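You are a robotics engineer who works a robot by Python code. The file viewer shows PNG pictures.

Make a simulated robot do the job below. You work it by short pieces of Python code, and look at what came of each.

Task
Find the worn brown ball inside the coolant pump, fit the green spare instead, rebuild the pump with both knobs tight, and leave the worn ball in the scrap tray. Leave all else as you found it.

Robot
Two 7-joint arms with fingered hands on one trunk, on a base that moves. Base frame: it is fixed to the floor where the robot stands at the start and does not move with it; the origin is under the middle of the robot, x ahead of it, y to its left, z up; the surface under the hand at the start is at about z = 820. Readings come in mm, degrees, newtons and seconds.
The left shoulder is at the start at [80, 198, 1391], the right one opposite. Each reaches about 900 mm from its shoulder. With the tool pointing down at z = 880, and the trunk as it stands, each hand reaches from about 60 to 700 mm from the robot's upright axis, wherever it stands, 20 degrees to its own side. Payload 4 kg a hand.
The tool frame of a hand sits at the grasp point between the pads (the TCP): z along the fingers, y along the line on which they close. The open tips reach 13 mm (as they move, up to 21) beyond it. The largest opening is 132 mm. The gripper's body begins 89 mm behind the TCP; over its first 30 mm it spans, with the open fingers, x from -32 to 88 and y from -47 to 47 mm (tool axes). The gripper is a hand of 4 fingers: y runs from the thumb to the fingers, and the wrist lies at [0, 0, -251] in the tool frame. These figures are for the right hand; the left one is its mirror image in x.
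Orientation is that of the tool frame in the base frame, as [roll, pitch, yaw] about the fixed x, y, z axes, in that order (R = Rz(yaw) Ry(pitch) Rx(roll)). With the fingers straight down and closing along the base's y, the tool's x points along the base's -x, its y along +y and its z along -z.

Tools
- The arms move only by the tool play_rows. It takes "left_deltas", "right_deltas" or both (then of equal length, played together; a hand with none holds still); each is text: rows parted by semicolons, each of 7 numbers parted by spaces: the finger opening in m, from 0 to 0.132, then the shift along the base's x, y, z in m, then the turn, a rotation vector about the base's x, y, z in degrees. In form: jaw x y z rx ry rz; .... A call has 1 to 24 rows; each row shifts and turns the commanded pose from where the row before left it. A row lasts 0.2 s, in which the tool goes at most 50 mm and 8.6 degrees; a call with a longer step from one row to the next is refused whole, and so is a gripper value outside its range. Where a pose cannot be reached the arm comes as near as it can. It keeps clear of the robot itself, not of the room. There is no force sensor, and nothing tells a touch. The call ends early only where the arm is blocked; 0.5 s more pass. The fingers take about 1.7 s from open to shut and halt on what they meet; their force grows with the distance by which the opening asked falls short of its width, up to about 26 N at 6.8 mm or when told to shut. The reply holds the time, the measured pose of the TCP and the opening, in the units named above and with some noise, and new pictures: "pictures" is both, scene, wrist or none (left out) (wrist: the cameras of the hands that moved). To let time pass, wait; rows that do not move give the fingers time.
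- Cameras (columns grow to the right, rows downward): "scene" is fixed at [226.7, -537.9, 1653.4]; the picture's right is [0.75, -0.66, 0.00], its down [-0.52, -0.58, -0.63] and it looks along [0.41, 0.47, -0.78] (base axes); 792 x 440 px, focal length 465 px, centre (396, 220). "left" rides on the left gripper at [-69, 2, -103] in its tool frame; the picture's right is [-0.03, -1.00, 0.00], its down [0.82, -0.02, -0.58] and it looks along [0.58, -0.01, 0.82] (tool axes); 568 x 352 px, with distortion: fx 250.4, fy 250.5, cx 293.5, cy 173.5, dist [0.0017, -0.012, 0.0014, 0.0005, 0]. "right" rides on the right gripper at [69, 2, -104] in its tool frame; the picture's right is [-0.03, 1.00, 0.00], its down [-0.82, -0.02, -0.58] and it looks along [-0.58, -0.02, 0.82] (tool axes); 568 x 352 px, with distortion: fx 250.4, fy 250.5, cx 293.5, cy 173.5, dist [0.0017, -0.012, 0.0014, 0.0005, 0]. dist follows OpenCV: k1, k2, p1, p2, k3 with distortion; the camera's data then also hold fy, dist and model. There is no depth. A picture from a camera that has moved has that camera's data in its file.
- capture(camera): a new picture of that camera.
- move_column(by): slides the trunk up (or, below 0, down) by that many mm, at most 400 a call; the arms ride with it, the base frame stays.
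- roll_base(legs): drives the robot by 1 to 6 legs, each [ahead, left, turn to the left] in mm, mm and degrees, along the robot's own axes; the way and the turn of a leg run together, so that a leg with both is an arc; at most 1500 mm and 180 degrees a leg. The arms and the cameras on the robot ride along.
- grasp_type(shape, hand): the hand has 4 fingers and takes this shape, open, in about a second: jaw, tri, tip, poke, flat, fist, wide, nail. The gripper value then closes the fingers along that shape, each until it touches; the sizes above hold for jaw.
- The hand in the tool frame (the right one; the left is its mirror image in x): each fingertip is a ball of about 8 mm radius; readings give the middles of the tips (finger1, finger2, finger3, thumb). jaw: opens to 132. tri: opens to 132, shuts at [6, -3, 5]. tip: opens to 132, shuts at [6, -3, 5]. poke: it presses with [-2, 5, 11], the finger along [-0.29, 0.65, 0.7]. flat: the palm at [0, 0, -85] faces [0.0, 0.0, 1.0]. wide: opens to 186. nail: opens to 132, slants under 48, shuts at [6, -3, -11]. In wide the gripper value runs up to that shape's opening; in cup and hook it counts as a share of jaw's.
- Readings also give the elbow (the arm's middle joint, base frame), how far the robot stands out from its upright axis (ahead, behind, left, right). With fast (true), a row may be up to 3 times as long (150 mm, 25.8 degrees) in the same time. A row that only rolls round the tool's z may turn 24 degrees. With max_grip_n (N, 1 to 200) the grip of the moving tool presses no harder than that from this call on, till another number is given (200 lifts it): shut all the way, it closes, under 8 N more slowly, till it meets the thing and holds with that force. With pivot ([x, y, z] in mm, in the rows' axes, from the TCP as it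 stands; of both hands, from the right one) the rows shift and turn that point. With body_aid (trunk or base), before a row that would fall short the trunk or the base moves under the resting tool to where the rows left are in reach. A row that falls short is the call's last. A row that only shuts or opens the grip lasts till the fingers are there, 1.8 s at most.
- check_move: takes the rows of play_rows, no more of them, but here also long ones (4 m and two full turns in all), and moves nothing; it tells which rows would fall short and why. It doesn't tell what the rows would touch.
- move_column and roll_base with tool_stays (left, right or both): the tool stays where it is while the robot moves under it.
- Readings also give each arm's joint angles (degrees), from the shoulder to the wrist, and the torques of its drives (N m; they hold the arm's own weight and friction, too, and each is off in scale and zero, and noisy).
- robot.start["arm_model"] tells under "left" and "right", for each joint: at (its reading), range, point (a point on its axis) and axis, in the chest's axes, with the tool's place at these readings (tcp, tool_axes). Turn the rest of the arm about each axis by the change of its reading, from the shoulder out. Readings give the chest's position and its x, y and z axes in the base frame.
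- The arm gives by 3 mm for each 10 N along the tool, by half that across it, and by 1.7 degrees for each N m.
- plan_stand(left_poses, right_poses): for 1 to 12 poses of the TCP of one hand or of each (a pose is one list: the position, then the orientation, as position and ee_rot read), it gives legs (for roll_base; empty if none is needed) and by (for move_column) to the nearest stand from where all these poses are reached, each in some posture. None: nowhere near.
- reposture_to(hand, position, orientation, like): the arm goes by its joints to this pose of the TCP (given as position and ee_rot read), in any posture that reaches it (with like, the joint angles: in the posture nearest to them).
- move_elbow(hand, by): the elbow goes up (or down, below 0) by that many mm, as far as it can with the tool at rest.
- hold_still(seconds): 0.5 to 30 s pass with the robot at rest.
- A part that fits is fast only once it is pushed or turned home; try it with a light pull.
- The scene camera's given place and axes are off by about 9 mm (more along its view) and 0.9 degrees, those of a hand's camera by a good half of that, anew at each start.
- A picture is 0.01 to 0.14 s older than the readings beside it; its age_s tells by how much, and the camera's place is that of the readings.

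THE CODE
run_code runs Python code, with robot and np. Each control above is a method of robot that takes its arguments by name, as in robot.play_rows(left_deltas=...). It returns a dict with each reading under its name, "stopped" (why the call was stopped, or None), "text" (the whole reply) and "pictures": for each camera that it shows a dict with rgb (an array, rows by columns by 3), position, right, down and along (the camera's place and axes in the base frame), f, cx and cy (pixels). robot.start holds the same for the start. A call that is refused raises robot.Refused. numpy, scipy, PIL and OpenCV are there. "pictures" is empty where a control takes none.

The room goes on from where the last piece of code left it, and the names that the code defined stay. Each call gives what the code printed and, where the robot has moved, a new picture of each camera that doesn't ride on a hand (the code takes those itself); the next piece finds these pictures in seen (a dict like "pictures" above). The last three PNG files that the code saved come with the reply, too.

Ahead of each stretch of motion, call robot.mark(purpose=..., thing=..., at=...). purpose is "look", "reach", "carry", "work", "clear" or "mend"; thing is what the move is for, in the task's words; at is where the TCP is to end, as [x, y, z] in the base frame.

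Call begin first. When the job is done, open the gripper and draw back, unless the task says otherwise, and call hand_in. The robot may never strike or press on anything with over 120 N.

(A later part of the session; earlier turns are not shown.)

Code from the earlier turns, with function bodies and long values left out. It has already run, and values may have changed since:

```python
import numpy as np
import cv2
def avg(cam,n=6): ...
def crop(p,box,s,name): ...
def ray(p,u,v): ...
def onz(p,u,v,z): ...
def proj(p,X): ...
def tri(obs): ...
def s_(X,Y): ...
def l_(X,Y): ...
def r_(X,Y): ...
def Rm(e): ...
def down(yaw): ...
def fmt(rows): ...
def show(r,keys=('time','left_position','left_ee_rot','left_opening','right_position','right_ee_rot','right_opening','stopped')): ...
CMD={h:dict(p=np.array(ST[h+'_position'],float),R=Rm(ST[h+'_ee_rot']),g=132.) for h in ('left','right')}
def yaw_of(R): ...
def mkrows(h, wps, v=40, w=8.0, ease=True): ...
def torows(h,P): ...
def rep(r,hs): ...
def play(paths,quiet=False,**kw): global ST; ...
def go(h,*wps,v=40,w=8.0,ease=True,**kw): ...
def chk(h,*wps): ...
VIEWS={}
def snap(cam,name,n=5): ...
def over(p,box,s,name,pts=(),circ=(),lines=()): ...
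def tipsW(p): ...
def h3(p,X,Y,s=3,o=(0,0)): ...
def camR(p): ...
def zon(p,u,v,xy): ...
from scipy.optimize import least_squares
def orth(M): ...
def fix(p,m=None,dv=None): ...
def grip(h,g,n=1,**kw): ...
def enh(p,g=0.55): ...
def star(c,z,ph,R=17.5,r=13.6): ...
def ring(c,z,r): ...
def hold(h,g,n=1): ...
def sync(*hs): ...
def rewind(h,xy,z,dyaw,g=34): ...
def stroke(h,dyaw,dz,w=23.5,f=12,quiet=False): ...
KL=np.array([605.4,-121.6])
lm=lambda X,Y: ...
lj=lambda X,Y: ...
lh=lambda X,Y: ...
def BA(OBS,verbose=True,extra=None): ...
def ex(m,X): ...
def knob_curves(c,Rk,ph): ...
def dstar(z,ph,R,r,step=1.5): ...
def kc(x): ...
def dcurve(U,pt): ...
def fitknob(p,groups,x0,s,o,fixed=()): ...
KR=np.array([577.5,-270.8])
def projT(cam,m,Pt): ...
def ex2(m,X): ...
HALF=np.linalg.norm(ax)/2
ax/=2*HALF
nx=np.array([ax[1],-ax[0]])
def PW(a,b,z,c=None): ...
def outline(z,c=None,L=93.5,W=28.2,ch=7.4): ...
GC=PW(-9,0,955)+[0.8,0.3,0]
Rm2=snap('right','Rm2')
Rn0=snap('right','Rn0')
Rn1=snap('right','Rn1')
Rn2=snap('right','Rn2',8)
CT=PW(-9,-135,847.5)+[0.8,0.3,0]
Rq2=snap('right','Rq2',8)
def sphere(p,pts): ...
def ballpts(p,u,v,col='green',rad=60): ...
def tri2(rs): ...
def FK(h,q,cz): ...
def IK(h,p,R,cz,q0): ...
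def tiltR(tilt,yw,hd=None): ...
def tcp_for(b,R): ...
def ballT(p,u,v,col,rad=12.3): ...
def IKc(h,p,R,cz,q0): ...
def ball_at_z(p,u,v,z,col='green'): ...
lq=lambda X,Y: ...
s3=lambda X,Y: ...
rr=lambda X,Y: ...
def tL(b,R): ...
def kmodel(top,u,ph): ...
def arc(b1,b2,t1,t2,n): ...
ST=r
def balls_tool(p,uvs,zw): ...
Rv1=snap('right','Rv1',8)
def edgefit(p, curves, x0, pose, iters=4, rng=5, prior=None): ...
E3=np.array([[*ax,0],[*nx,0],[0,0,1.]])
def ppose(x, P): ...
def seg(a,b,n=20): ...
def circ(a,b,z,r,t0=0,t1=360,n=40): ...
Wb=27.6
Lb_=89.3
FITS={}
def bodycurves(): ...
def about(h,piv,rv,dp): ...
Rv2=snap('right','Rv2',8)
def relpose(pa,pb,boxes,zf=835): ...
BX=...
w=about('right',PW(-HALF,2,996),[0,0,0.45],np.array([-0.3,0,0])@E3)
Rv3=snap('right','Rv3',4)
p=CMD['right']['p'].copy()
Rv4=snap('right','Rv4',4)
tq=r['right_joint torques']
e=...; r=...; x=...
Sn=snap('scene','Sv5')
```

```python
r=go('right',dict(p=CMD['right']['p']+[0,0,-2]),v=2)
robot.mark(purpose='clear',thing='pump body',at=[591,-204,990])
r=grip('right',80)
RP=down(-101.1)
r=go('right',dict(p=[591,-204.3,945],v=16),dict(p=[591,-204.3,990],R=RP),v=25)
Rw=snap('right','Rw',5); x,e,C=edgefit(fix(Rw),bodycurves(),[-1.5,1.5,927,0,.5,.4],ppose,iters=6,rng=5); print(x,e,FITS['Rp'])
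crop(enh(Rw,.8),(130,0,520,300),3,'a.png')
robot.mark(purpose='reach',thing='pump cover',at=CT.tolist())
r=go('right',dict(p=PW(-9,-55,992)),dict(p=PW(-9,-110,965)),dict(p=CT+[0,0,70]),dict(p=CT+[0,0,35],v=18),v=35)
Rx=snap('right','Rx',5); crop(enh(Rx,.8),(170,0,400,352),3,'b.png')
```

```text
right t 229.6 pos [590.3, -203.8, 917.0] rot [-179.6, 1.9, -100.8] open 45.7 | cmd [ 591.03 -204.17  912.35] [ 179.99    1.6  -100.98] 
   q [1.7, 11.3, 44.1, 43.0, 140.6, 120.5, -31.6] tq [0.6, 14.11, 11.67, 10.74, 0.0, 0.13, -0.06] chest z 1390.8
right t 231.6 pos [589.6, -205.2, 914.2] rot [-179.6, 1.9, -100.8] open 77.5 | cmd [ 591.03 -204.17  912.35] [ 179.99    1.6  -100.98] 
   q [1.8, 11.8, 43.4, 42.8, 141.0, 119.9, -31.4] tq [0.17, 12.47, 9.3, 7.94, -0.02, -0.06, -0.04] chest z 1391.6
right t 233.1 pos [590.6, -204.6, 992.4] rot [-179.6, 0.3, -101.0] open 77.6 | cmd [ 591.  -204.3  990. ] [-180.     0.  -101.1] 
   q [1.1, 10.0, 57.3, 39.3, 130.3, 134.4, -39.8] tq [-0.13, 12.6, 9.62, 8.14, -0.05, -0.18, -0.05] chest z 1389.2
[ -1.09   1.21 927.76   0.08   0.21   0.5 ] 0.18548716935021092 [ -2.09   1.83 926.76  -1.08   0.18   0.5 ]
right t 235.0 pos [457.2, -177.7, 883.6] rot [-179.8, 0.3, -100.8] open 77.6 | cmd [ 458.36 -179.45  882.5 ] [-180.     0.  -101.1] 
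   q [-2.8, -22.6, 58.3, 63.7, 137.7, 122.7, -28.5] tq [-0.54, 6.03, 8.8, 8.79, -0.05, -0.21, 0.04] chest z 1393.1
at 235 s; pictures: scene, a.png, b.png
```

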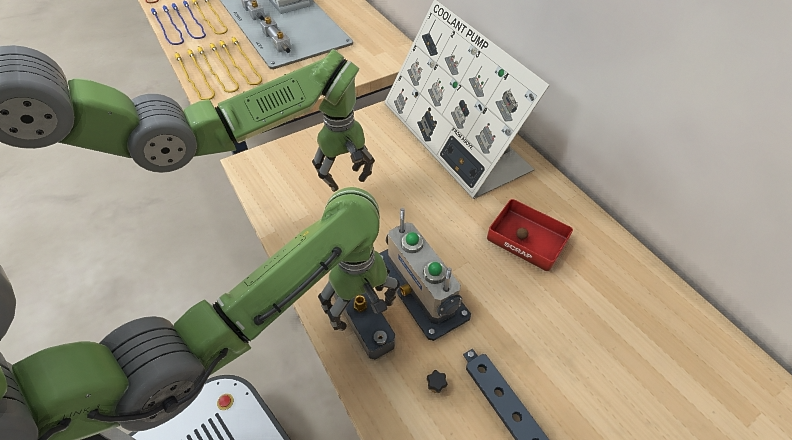

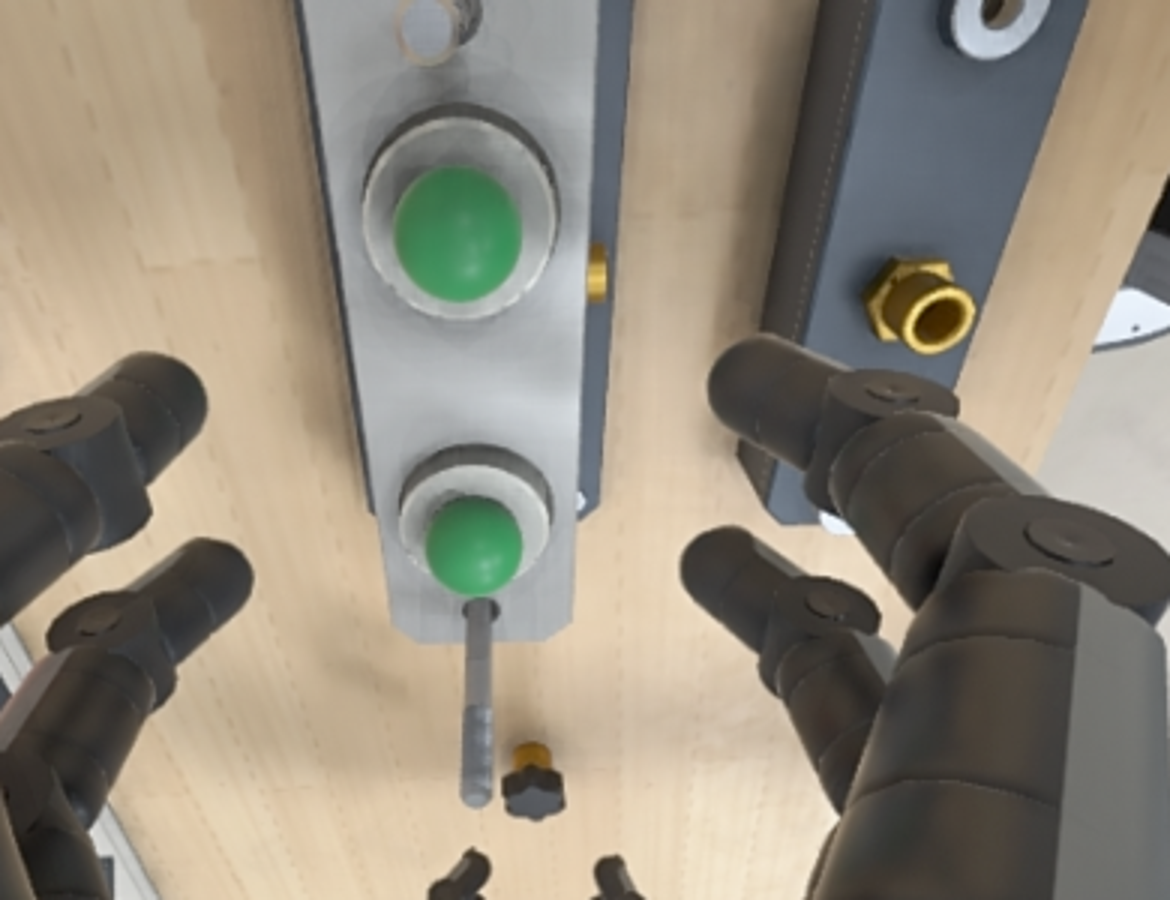

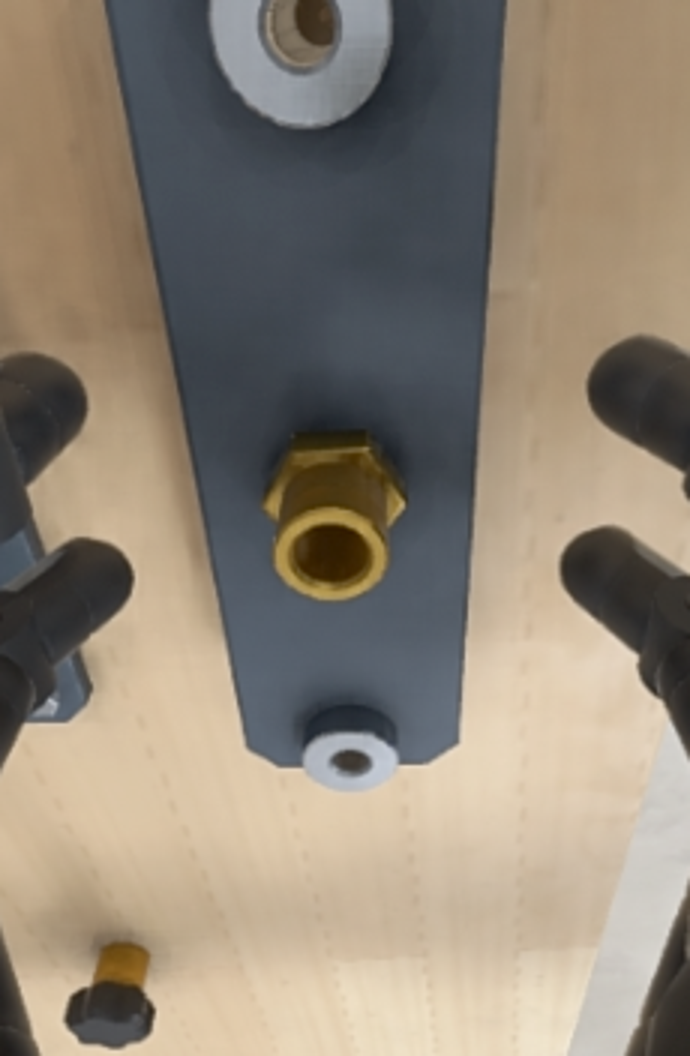

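```python
r=go('right',dict(p=CT+[1.2,-0.8,0]),v=12)
r=grip('right',0,n=3,max_grip_n=200); print(r['right_fingertips'])
Ry0=snap('right','Ry0')
robot.mark(purpose='carry',thing='pump cover',at=GC.tolist())
HOV=np.array([591.2,-204.6,1025.5]); p=CMD['right']['p'].copy()
r=go('right',dict(p=p+[0,0,14],v=7),dict(p=p+[3,0,70],v=20),dict(p=PW(-9,-122,985),v=24),dict(p=PW(-9,-72,1030),v=22),dict(p=HOV+[-10,2,4],v=18),dict(p=HOV,v=7)); print(r['right_fingertips'])
Ry1=snap('right','Ry1',8); crop(enh(Ry1,.5),(230,0,310,60),12,'b.png')
def covercurves(): return [seg([-76,Wb,0],[-36,Wb,0]),seg([-76,-Wb,0],[-36,-Wb,0]),seg([30,Wb,0],[80,Wb,0]),seg([30,-Wb,0],[80,-Wb,0]),seg([Lb_,20,0],[Lb_,16,0],6),seg([Lb_,-20,0],[Lb_,-16,0],6),
   seg([83,26.5,0],[88,21.5,0],5),seg([83,-26.5,0],[88,-21.5,0],5),circ(0,0,24.3,10,-80,80,24)]
def washers(p,x):
    out=[]
    for s,(t0,t1) in ((-1,(-95,95)),(1,(-120,120))):
        f=lambda y,P:ppose(x,np.array(P)+[y[0],y[1],0]); y,e,C=edgefit(p,[circ(s*75.3,0,8,12,t0,t1,40)],[0,0],f,iters=4,rng=4); out.append(y)
    return np.array(out)
for nm,p,x0 in [('Rm2',Rm2,[-1,1,967,0,0,.4]),('Rn0',Rn0,[-1,1,967,0,0,.4]),('Rn1',Rn1,[-1,1,996,0,0,.4]),('Rn2',Rn2,[0,2,1036,0,0,.4]),('Ry0',Ry0,[-1,-133,861,0,0,.4]),('Ry1',Ry1,[0,2,Ry1['tp'][2]+11.5,0,0,.4])]:
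    x,e,C=edgefit(fix(p),covercurves(),x0,ppose,iters=6,rng=6); FITS[nm]=x; print(nm,x,round(e,2),'washers',washers(fix(p),x).ravel())
over(enh(fix(Ry1),.8),(170,0,400,320),3,'a.png',lines=C)
```

```text
right t 236.0 pos [457.2, -178.7, 851.1] rot [-179.8, 0.3, -100.8] open 77.6 | cmd [ 459.56 -180.25  847.5 ] [-180.     0.  -101.1] 
   q [-2.6, -19.8, 52.4, 62.2, 141.6, 115.8, -24.8] tq [-0.34, 6.22, 8.37, 8.36, -0.02, -0.16, -0.03] chest z 1393.1
right t 238.0 pos [457.4, -178.8, 850.8] rot [-179.9, 0.4, -100.9] open 50.0 | cmd [ 459.56 -180.25  847.5 ] [-180.     0.  -101.1] 
   q [-2.5, -19.9, 52.4, 62.3, 141.7, 115.8, -24.9] tq [-0.26, 6.44, 8.45, 8.15, -0.06, 0.24, -0.01] chest z 1393.1
[[18.2, 31.9, 5.4], [-18.5, 33.1, 4.5], [-17.8, -33.0, 5.0], [17.8, -32.5, 4.6]]
right t 241.9 pos [590.6, -206.0, 1026.3] rot [-179.8, 0.2, -100.9] open 49.9 | cmd [ 591.2 -204.6 1025.5] [-180.     0.  -101.1] 
   q [1.1, 10.8, 61.2, 37.8, 125.6, 140.7, -44.4] tq [-0.34, 14.84, 12.52, 11.16, 0.1, -0.15, 0.0] chest z 1392.2
[[18.2, 31.9, 5.4], [-18.5, 33.1, 4.5], [-17.8, -33.0, 5.0], [17.8, -32.5, 4.6]]
Rm2 [  0.2    0.61 967.75   0.09   0.11   0.31] 0.14 washers [0.28 0.29 2.47 0.25]
Rn0 [  0.01   1.43 968.11  -0.07   0.11   0.38] 0.15 washers [0.24 0.38 2.34 0.24]
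Rn1 [ -0.47   0.25 997.38   0.24  -0.39   0.3 ] 0.14 washers [0.3  0.44 2.68 0.39]
Rn2 [   1.38    1.   1037.56    0.29   -0.42    0.29] 0.16 washers [0.37 0.44 2.54 0.34]
Ry0 [   0.93 -134.63  864.91    0.22    0.19    0.31] 0.14 washers [0.41 0.13 2.67 0.17]
Ry1 [  -0.15    1.12 1039.78   -0.22   -0.94    0.28] 0.14 washers [0.57 0.57 2.66 0.36]
at 242 s; pictures: scene, b.png, a.png
```

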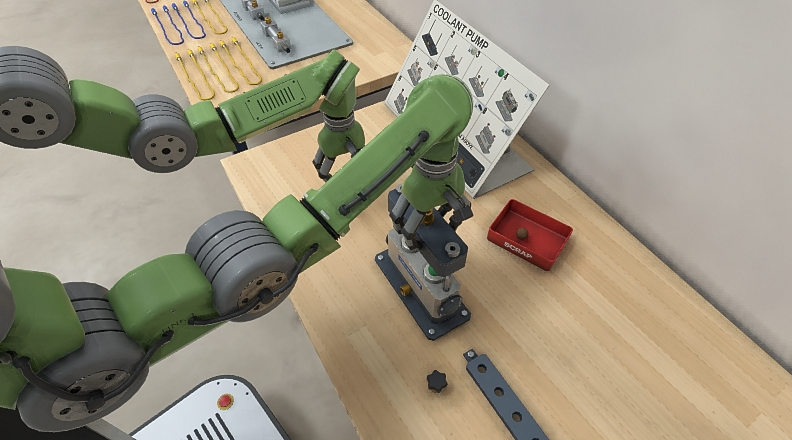

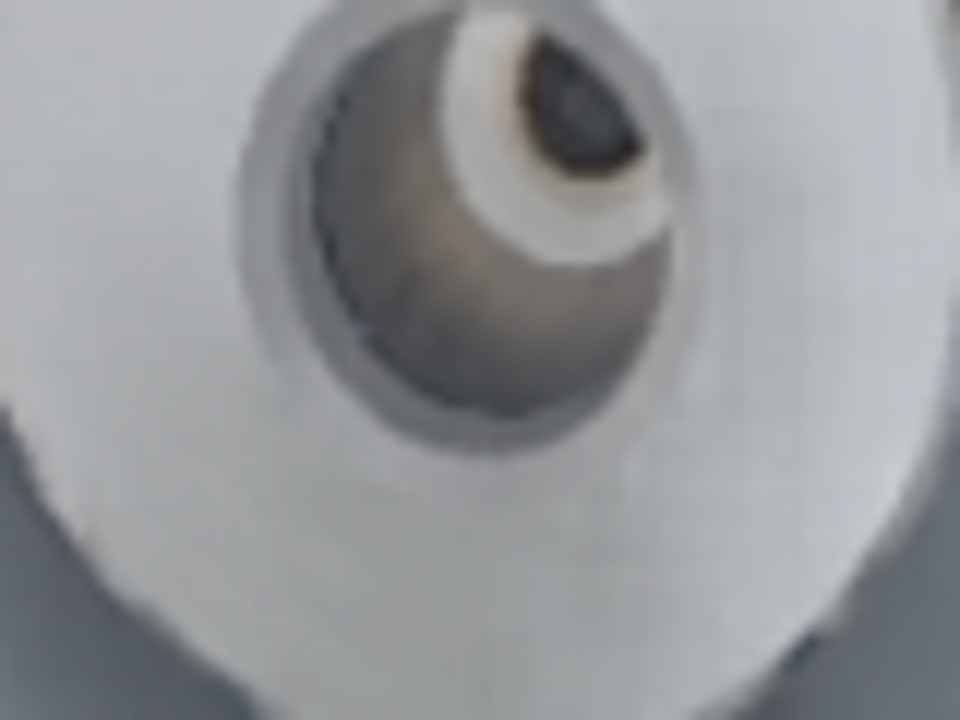

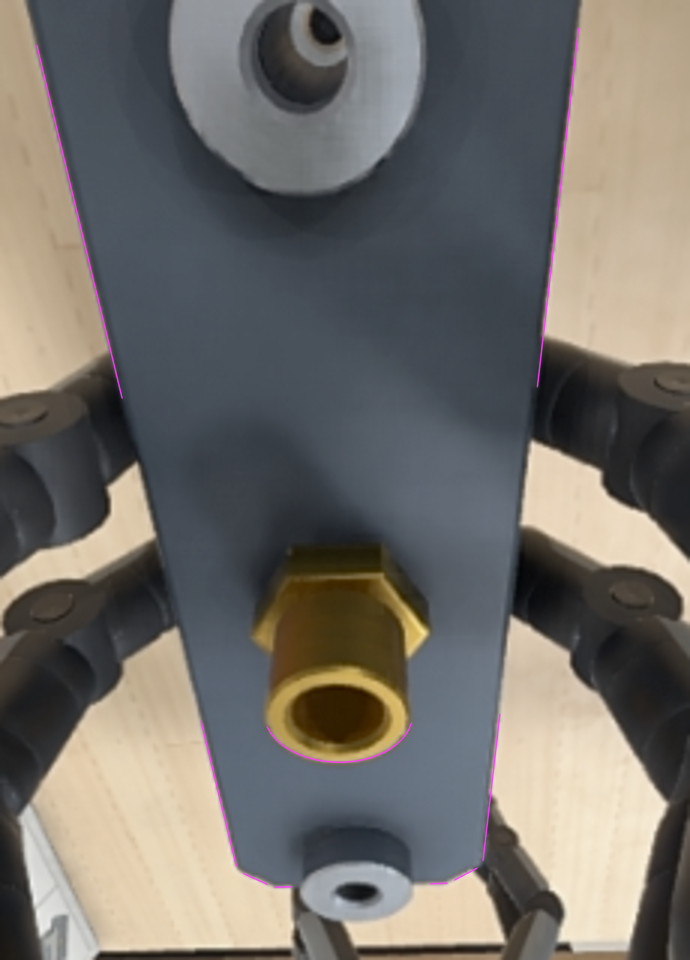

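```python
p=CMD['right']['p'].copy()
w=about('right',PW(0,1,1000),np.array([0,0.9,0])@E3,np.array([0,0,-43.]))
r=go('right',dict(p=p+[0,0,-16],v=5),dict(**w,v=9))
Ry2=snap('right','Ry2',6); crop(enh(Ry2,.5),(230,0,310,60),10,'b.png')
x,e,C=edgefit(fix(Ry2),covercurves(),[0,1,Ry2['tp'][2]+13,0,0,.3],ppose,iters=6,rng=6); print(x,round(e,2),'washers',washers(fix(Ry2),x).ravel())
```

```text
right t 244.0 pos [591.6, -204.9, 985.1] rot [-179.6, 0.8, -100.9] open 49.9 | cmd [ 591.12 -205.    982.35] [ 180.     0.9 -101.1] 
   q [1.3, 10.3, 54.1, 41.7, 131.3, 133.6, -39.4] tq [-1.75, 15.82, 12.32, 10.95, 0.28, 0.34, 0.0] chest z 1392.2
[  1.06   1.87 998.56  -0.2   -0.53   0.28] 0.13 washers [0.56 0.5  2.82 0.32]
at 244 s; pictures: scene, b.png
```

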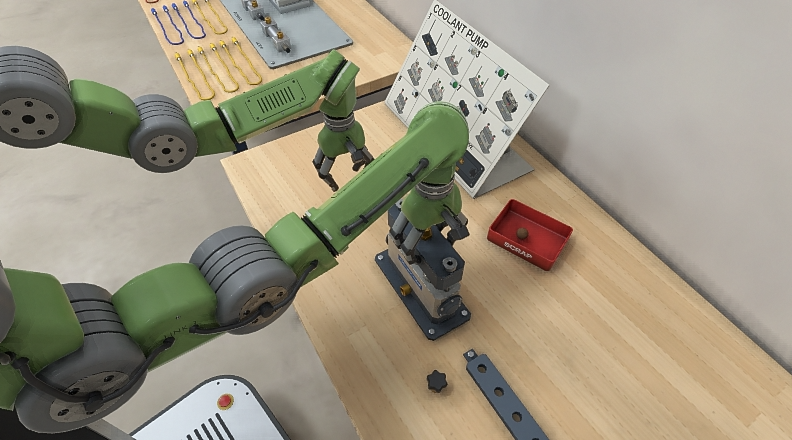

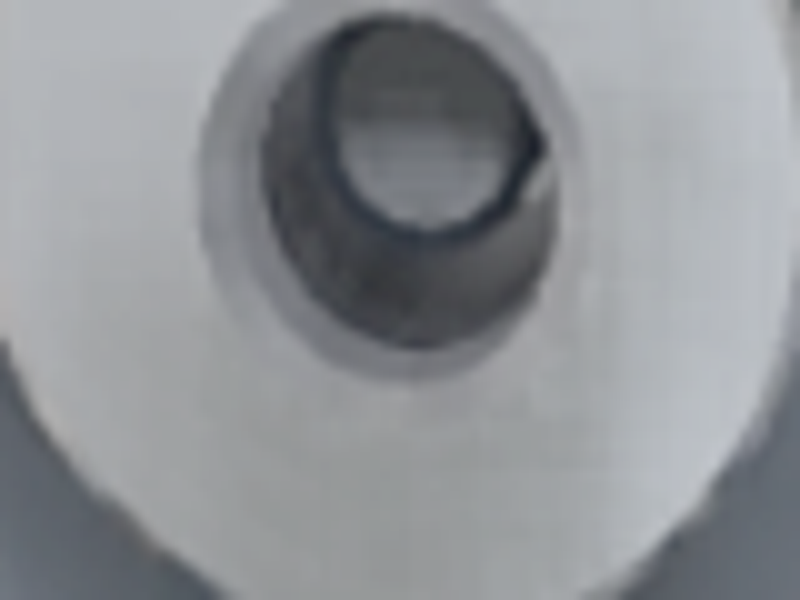

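```python
import inspect
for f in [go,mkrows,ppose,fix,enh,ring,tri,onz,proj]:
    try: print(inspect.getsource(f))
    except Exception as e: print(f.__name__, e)
print(list(VIEWS.keys())[-15:])
p=snap('right','C0',6); crop(p,(0,0,568,352),2,'a.png')
s=snap('scene','S0',4); crop(s,(0,0,792,440),2,'b.png')
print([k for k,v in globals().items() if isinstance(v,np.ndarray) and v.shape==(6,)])
```

```text
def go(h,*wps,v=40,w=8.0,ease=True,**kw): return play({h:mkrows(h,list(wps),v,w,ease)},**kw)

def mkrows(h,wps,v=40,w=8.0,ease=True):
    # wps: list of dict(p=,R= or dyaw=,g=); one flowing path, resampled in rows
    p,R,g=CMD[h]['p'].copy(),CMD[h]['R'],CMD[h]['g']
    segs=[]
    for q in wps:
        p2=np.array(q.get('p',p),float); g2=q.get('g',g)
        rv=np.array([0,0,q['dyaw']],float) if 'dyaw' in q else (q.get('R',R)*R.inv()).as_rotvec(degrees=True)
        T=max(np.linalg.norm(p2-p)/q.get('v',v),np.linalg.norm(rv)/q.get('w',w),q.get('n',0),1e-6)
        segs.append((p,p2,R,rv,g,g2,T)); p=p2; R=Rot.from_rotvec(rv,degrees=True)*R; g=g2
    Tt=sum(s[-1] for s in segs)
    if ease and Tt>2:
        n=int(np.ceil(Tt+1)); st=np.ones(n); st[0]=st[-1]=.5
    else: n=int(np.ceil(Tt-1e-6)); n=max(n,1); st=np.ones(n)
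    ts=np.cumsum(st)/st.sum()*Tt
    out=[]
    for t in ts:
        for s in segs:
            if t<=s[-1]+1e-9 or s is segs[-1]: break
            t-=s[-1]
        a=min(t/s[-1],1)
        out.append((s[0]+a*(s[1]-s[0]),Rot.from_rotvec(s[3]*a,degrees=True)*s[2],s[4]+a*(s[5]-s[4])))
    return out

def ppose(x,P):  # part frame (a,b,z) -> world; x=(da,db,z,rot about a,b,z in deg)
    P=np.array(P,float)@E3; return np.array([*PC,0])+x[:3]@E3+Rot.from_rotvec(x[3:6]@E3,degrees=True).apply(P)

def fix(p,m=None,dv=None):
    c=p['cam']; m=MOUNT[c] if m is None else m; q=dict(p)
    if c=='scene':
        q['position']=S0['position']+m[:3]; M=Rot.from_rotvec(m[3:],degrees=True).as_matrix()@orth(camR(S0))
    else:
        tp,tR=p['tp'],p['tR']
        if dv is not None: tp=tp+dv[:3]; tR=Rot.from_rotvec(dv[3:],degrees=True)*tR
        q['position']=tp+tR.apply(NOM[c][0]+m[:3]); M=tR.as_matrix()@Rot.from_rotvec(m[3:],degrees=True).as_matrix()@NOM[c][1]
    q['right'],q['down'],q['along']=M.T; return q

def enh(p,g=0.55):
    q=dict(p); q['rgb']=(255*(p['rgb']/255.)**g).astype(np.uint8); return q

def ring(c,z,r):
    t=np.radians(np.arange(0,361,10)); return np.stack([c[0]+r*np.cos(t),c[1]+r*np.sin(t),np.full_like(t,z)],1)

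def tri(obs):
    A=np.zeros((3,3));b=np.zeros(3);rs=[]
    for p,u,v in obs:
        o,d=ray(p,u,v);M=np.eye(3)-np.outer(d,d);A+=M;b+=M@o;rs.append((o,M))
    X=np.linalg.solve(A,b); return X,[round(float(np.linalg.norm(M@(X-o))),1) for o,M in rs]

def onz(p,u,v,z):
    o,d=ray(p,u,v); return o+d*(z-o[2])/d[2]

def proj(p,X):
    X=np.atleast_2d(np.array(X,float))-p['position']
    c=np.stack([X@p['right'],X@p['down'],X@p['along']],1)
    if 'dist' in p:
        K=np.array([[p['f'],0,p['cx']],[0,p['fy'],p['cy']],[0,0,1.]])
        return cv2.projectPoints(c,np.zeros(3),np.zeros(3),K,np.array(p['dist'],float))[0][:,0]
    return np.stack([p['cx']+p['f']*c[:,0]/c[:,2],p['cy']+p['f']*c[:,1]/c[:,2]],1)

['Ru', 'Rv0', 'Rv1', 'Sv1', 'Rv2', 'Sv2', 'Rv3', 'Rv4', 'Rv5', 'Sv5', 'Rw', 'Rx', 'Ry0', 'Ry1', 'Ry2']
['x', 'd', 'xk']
at 244 s; pictures: a.png, b.png
```

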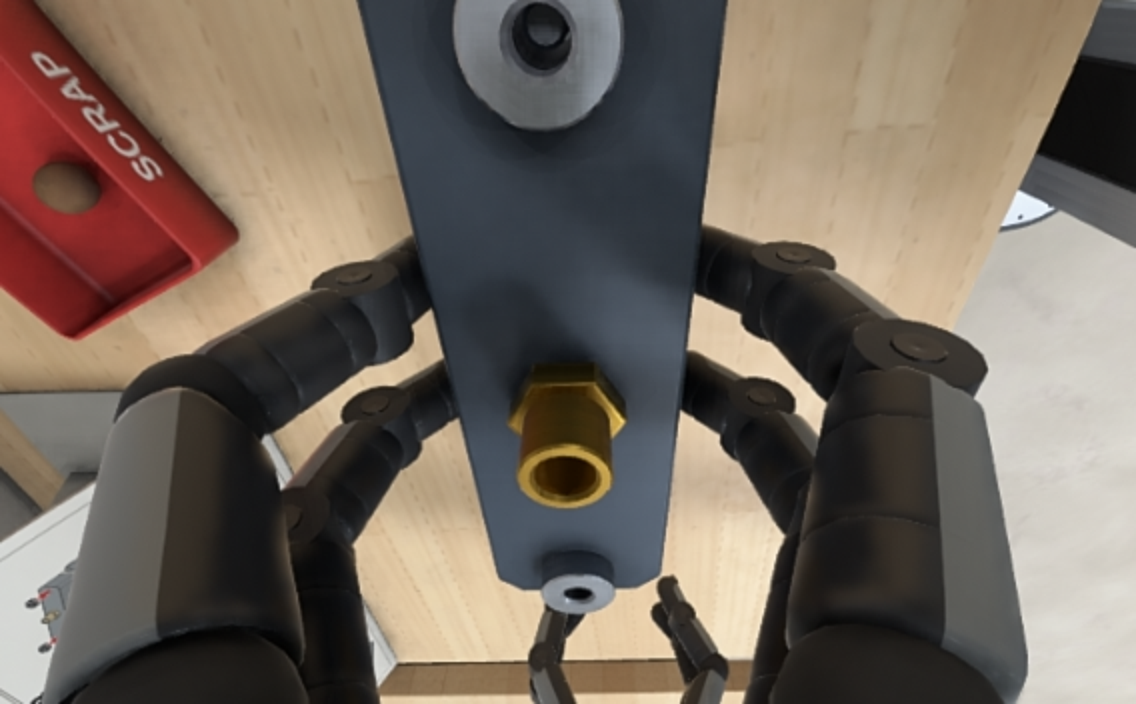

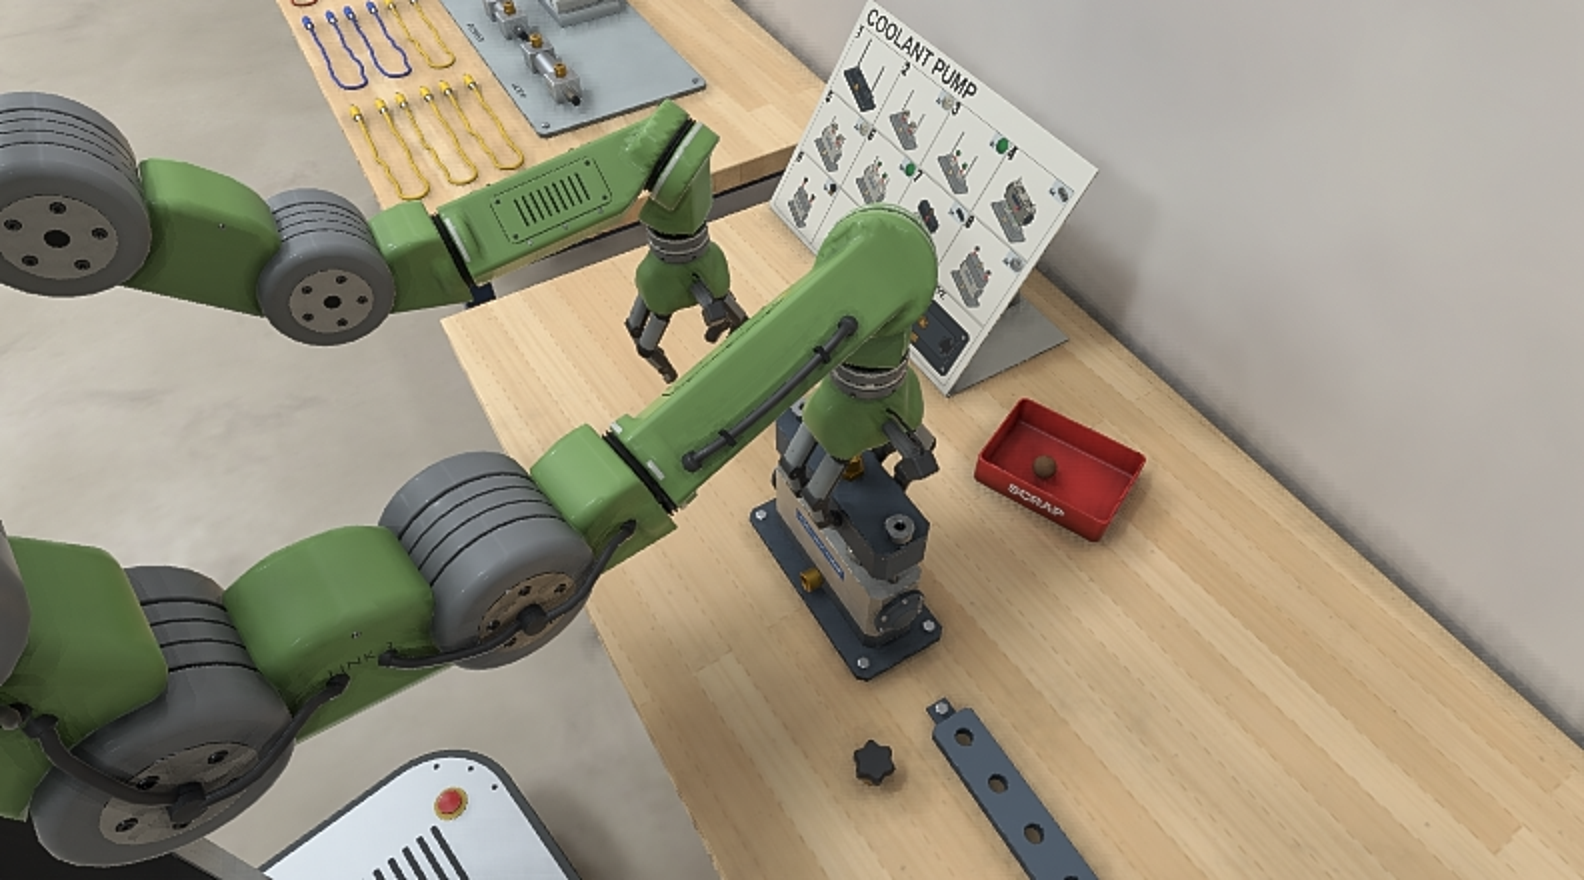

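```python
print(x)
xc,e,C=edgefit(fix(p),covercurves(),x,ppose); print(xc,e); print(washers(fix(p),xc))
q=fix(p)
rodR=np.array([*KR[:2],991.3]) if 'KR' in globals() else None
print(KR,KL)
wR=ppose(xc,[[-75.3+0.3,0.3,8]])[0]; print(wR)
over(enh(q),(230,0,320,70),12,'a.png',lines=[ring(wR,wR[2],12),ring(wR,wR[2],5.0),ring(wR,wR[2]-8,4.5),ring(KR,991.3,3.2),ring(KR,990.5,4)])
crop(enh(q),(230,0,320,70),12,'b.png')
```

```text
[  1.06   1.87 998.56  -0.2   -0.53   0.28]
[  1.07   1.86 998.55  -0.2   -0.52   0.28] 0.12949276544323202
[[0.56 0.5 ]
 [2.82 0.32]]
[ 577.5 -270.8] [ 605.4 -121.6]
[ 580.16 -269.65 1007.23]
at 244 s; pictures: a.png, b.png
```

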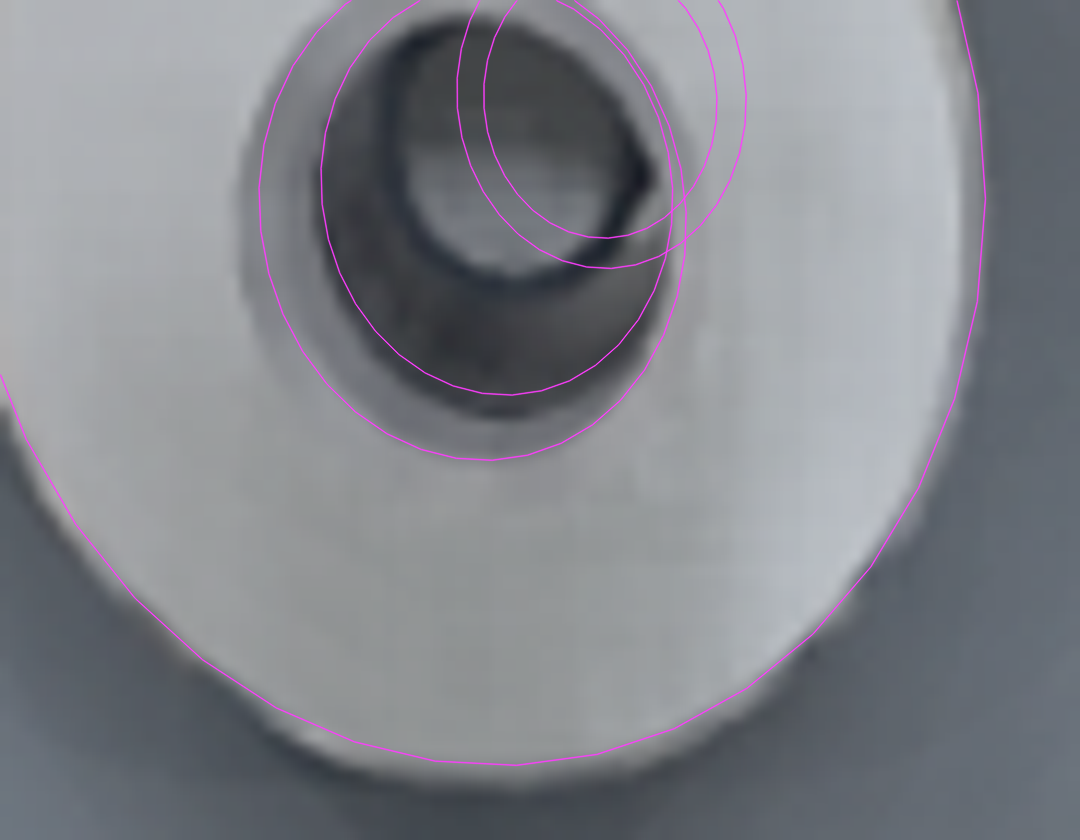

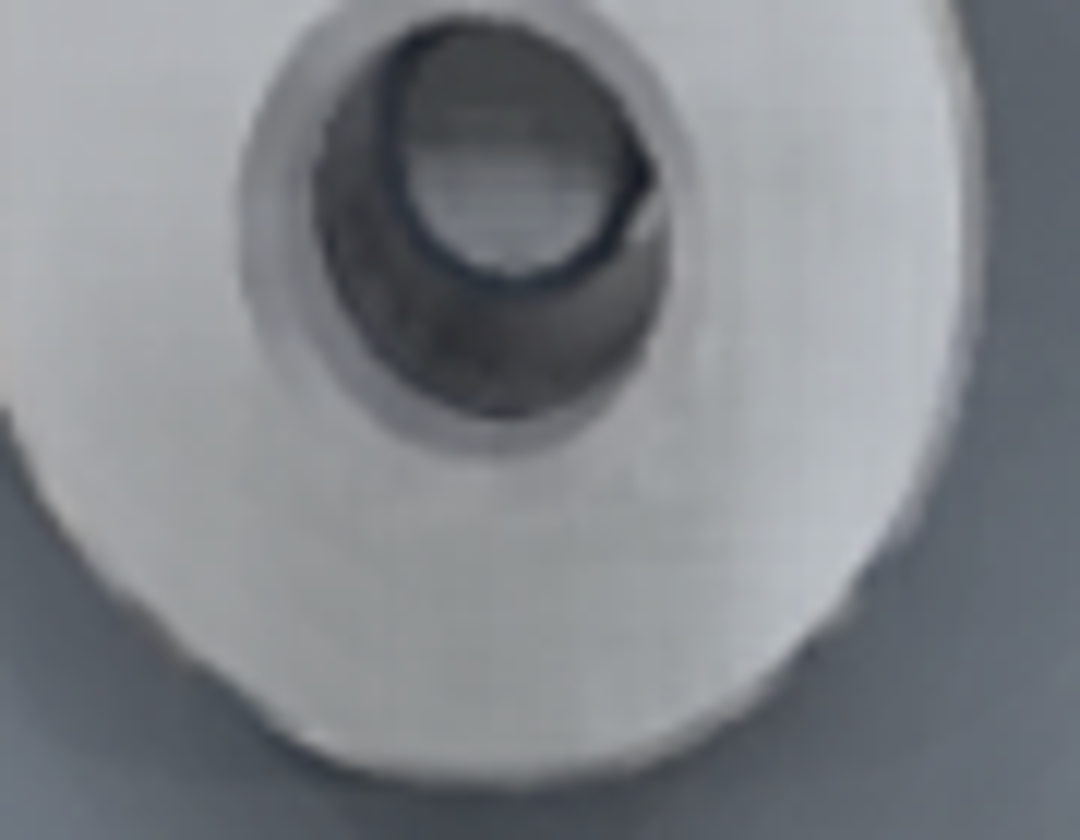

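```python
def circfit(q,pts,z,s,o):
    P=np.array([onz(*h3(q,X,Y,s,o),z)[:2] for X,Y in pts])
    r=least_squares(lambda c:np.linalg.norm(P-c[:2],axis=1)-c[2],[*P.mean(0),4]); return r.x,np.abs(r.fun).max()
print(q['position'])
o=(230,0)
print('washer outer',circfit(q,[(2,420),(150,620),(330,755),(520,785),(740,715),(900,535),(965,330),(962,100)],1007.2,12,o))
print('chamfer outer',circfit(q,[(240,200),(275,70),(280,360),(400,440),(500,462),(640,380),(705,230),(680,90)],1007.2,12,o))
print('hole',circfit(q,[(312,190),(350,75),(470,15),(590,70),(668,230),(620,365),(500,420),(365,340)],1006.2,12,o))
print('rod',circfit(q,[(405,150),(420,215),(460,260),(515,275),(570,255),(610,200),(620,150),(410,80)],991.3,12,o))
print('bore',circfit(q,[(385,150),(400,225),(450,280),(515,300),(585,275),(630,220),(385,70)],999.2,12,o))
print(ax,nx,ST['right_joint torques'])
```

```text
[ 572.44 -273.84 1089.81]
washer outer (array([ 580.38, -269.06,   11.89]), np.float64(0.2564064332374265))
chamfer outer (array([ 580.12, -269.89,    5.36]), np.float64(0.3297915749279463))
hole (array([ 579.88, -269.46,    4.14]), np.float64(0.19841052764611522))
rod (array([ 580.19, -270.29,    3.02]), np.float64(0.11962254312949705))
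bore (array([ 579.51, -270.63,    3.39]), np.float64(0.16784850775612536))
[0.19 0.98] [ 0.98 -0.19] [-1.75, 15.82, 12.32, 10.95, 0.28, 0.34, 0.0]
at 244 s; pictures: none, as the robot has not moved
```

```python
robot.mark(purpose="carry",thing="pump cover",at=[590.8,-205.6,951.5])
p0=CMD['right']['p'].copy()
d=np.array([*(-0.6*ax-0.2*nx),0])
go('right',dict(p=p0+d+[0,0,-4]),dict(p=p0+d+[0,0,-17]),v=3)
p=snap('right','C1',5); q=fix(p)
xc,e,C=edgefit(q,covercurves(),xc+[-.6,-.2,-17,0,0,0],ppose); print(xc,e); print(washers(q,xc))
crop(enh(q),(0,0,568,352),2,'a.png'); crop(enh(q),(250,260,330,320),12,'b.png')
s=snap('scene','S1',4); crop(s,(360,170,490,350),6,'c.png')
```

```text
right t 245.7 pos [590.5, -206.2, 966.9] rot [-179.7, 0.9, -100.8] open 49.9 | cmd [ 590.81 -205.56  965.35] [ 180.     0.9 -101.1] 
   q [1.4, 10.8, 51.0, 42.5, 133.5, 130.3, -37.3] tq [-0.74, 14.61, 11.84, 11.35, 0.1, -0.11, 0.02] chest z 1392.2
[ -0.41   1.03 980.33  -0.15  -0.46   0.4 ] 0.14498581753186152
[[0.12 0.56]
 [2.36 0.13]]
at 246 s; pictures: scene, a.png, b.png, c.png
```

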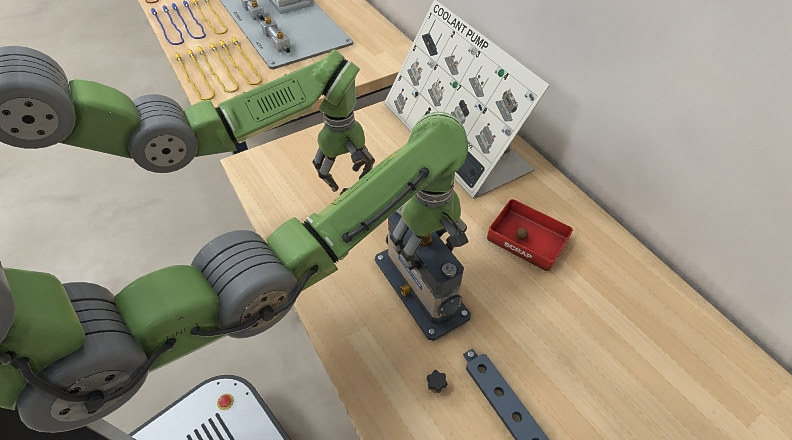

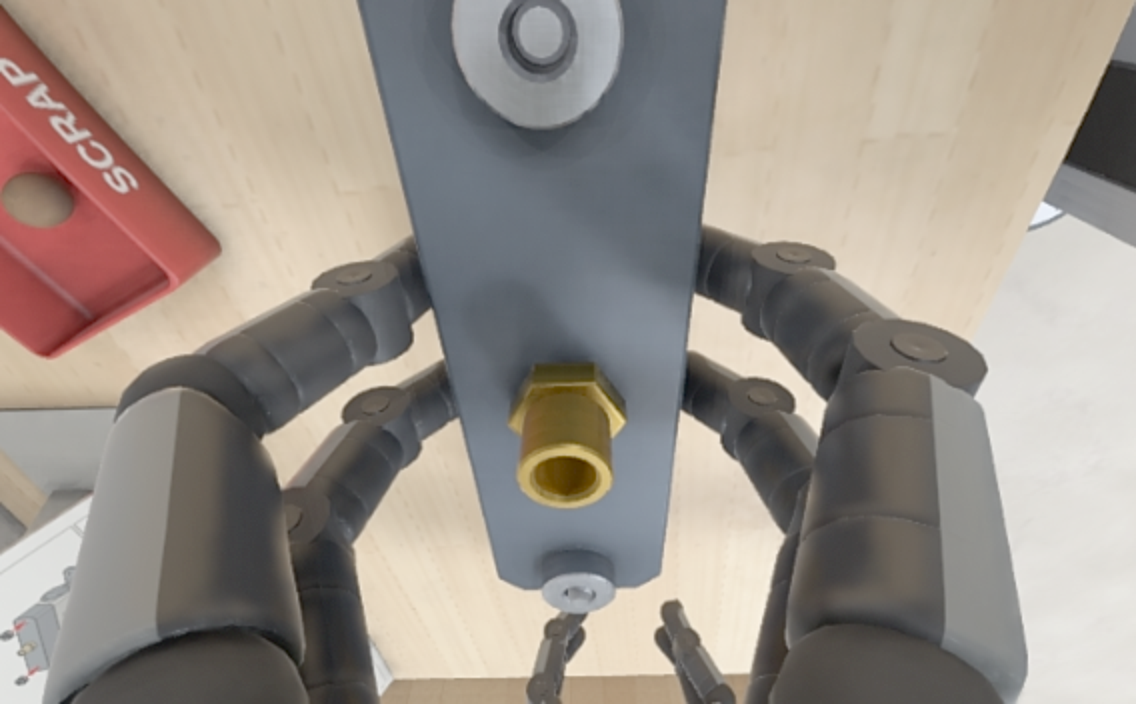

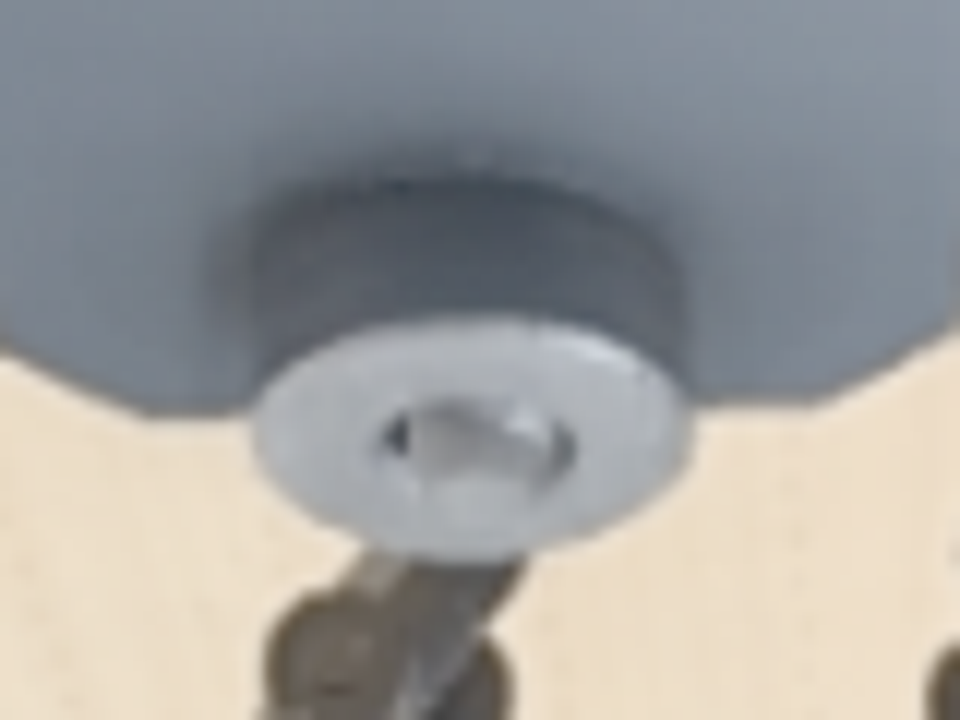

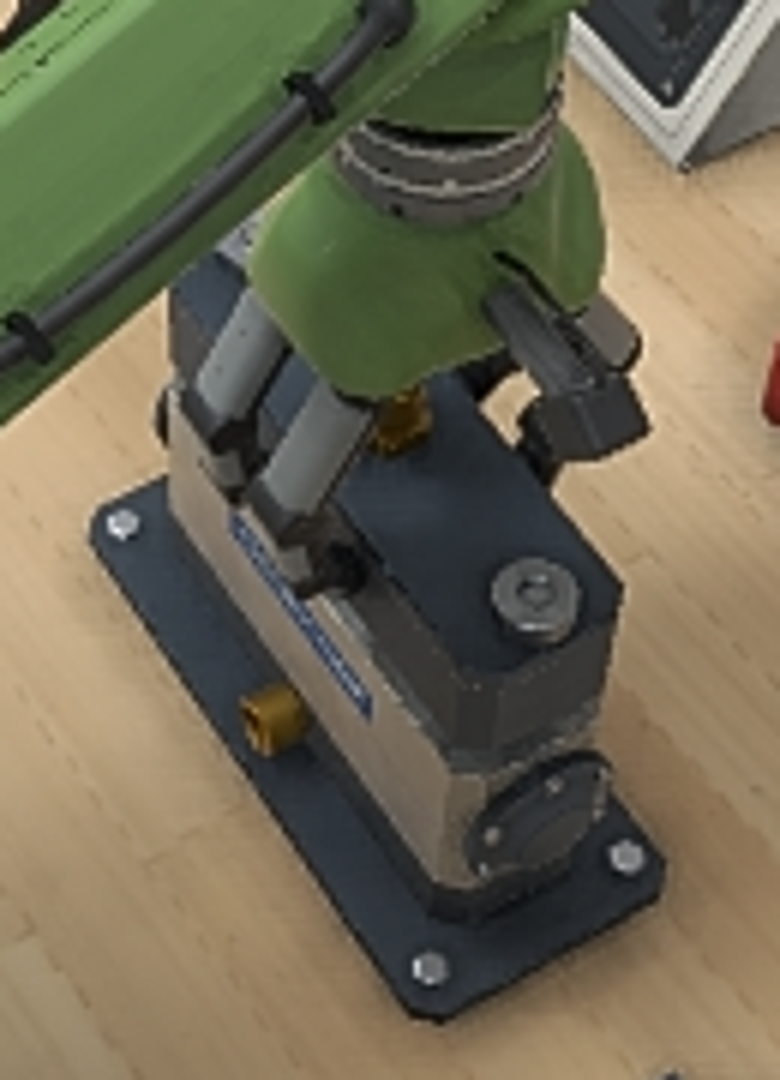

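```python
p0=CMD['right']['p'].copy()
go('right',dict(p=[p0[0],p0[1],951.0]),v=3)
p=snap('right','C2',6); q=fix(p)
xc,e,C=edgefit(q,covercurves(),xc+[0,0,-13,0,0,0],ppose); print(xc,e); print(washers(q,xc)); print(p['tp'])
crop(enh(q),(0,0,568,352),2,'a.png')
s=snap('scene','S2',4); crop(s,(360,190,490,350),6,'c.png')
```

```text
right t 247.2 pos [590.9, -205.4, 955.0] rot [-179.6, 1.0, -100.8] open 45.9 | cmd [ 590.81 -205.56  951.  ] [ 180.     0.9 -101.1] 
   q [1.5, 11.1, 48.8, 43.0, 135.2, 127.8, -35.8] tq [-0.06, 12.82, 9.59, 8.53, 0.11, -0.07, -0.08] chest z 1394.2
[ -0.13   1.56 967.9   -0.01   0.21   0.67] 0.14261445342346313
[[0.05 0.48]
 [1.93 0.2 ]]
[ 590.9 -205.4  955. ]
at 247 s; pictures: scene, a.png, c.png
```

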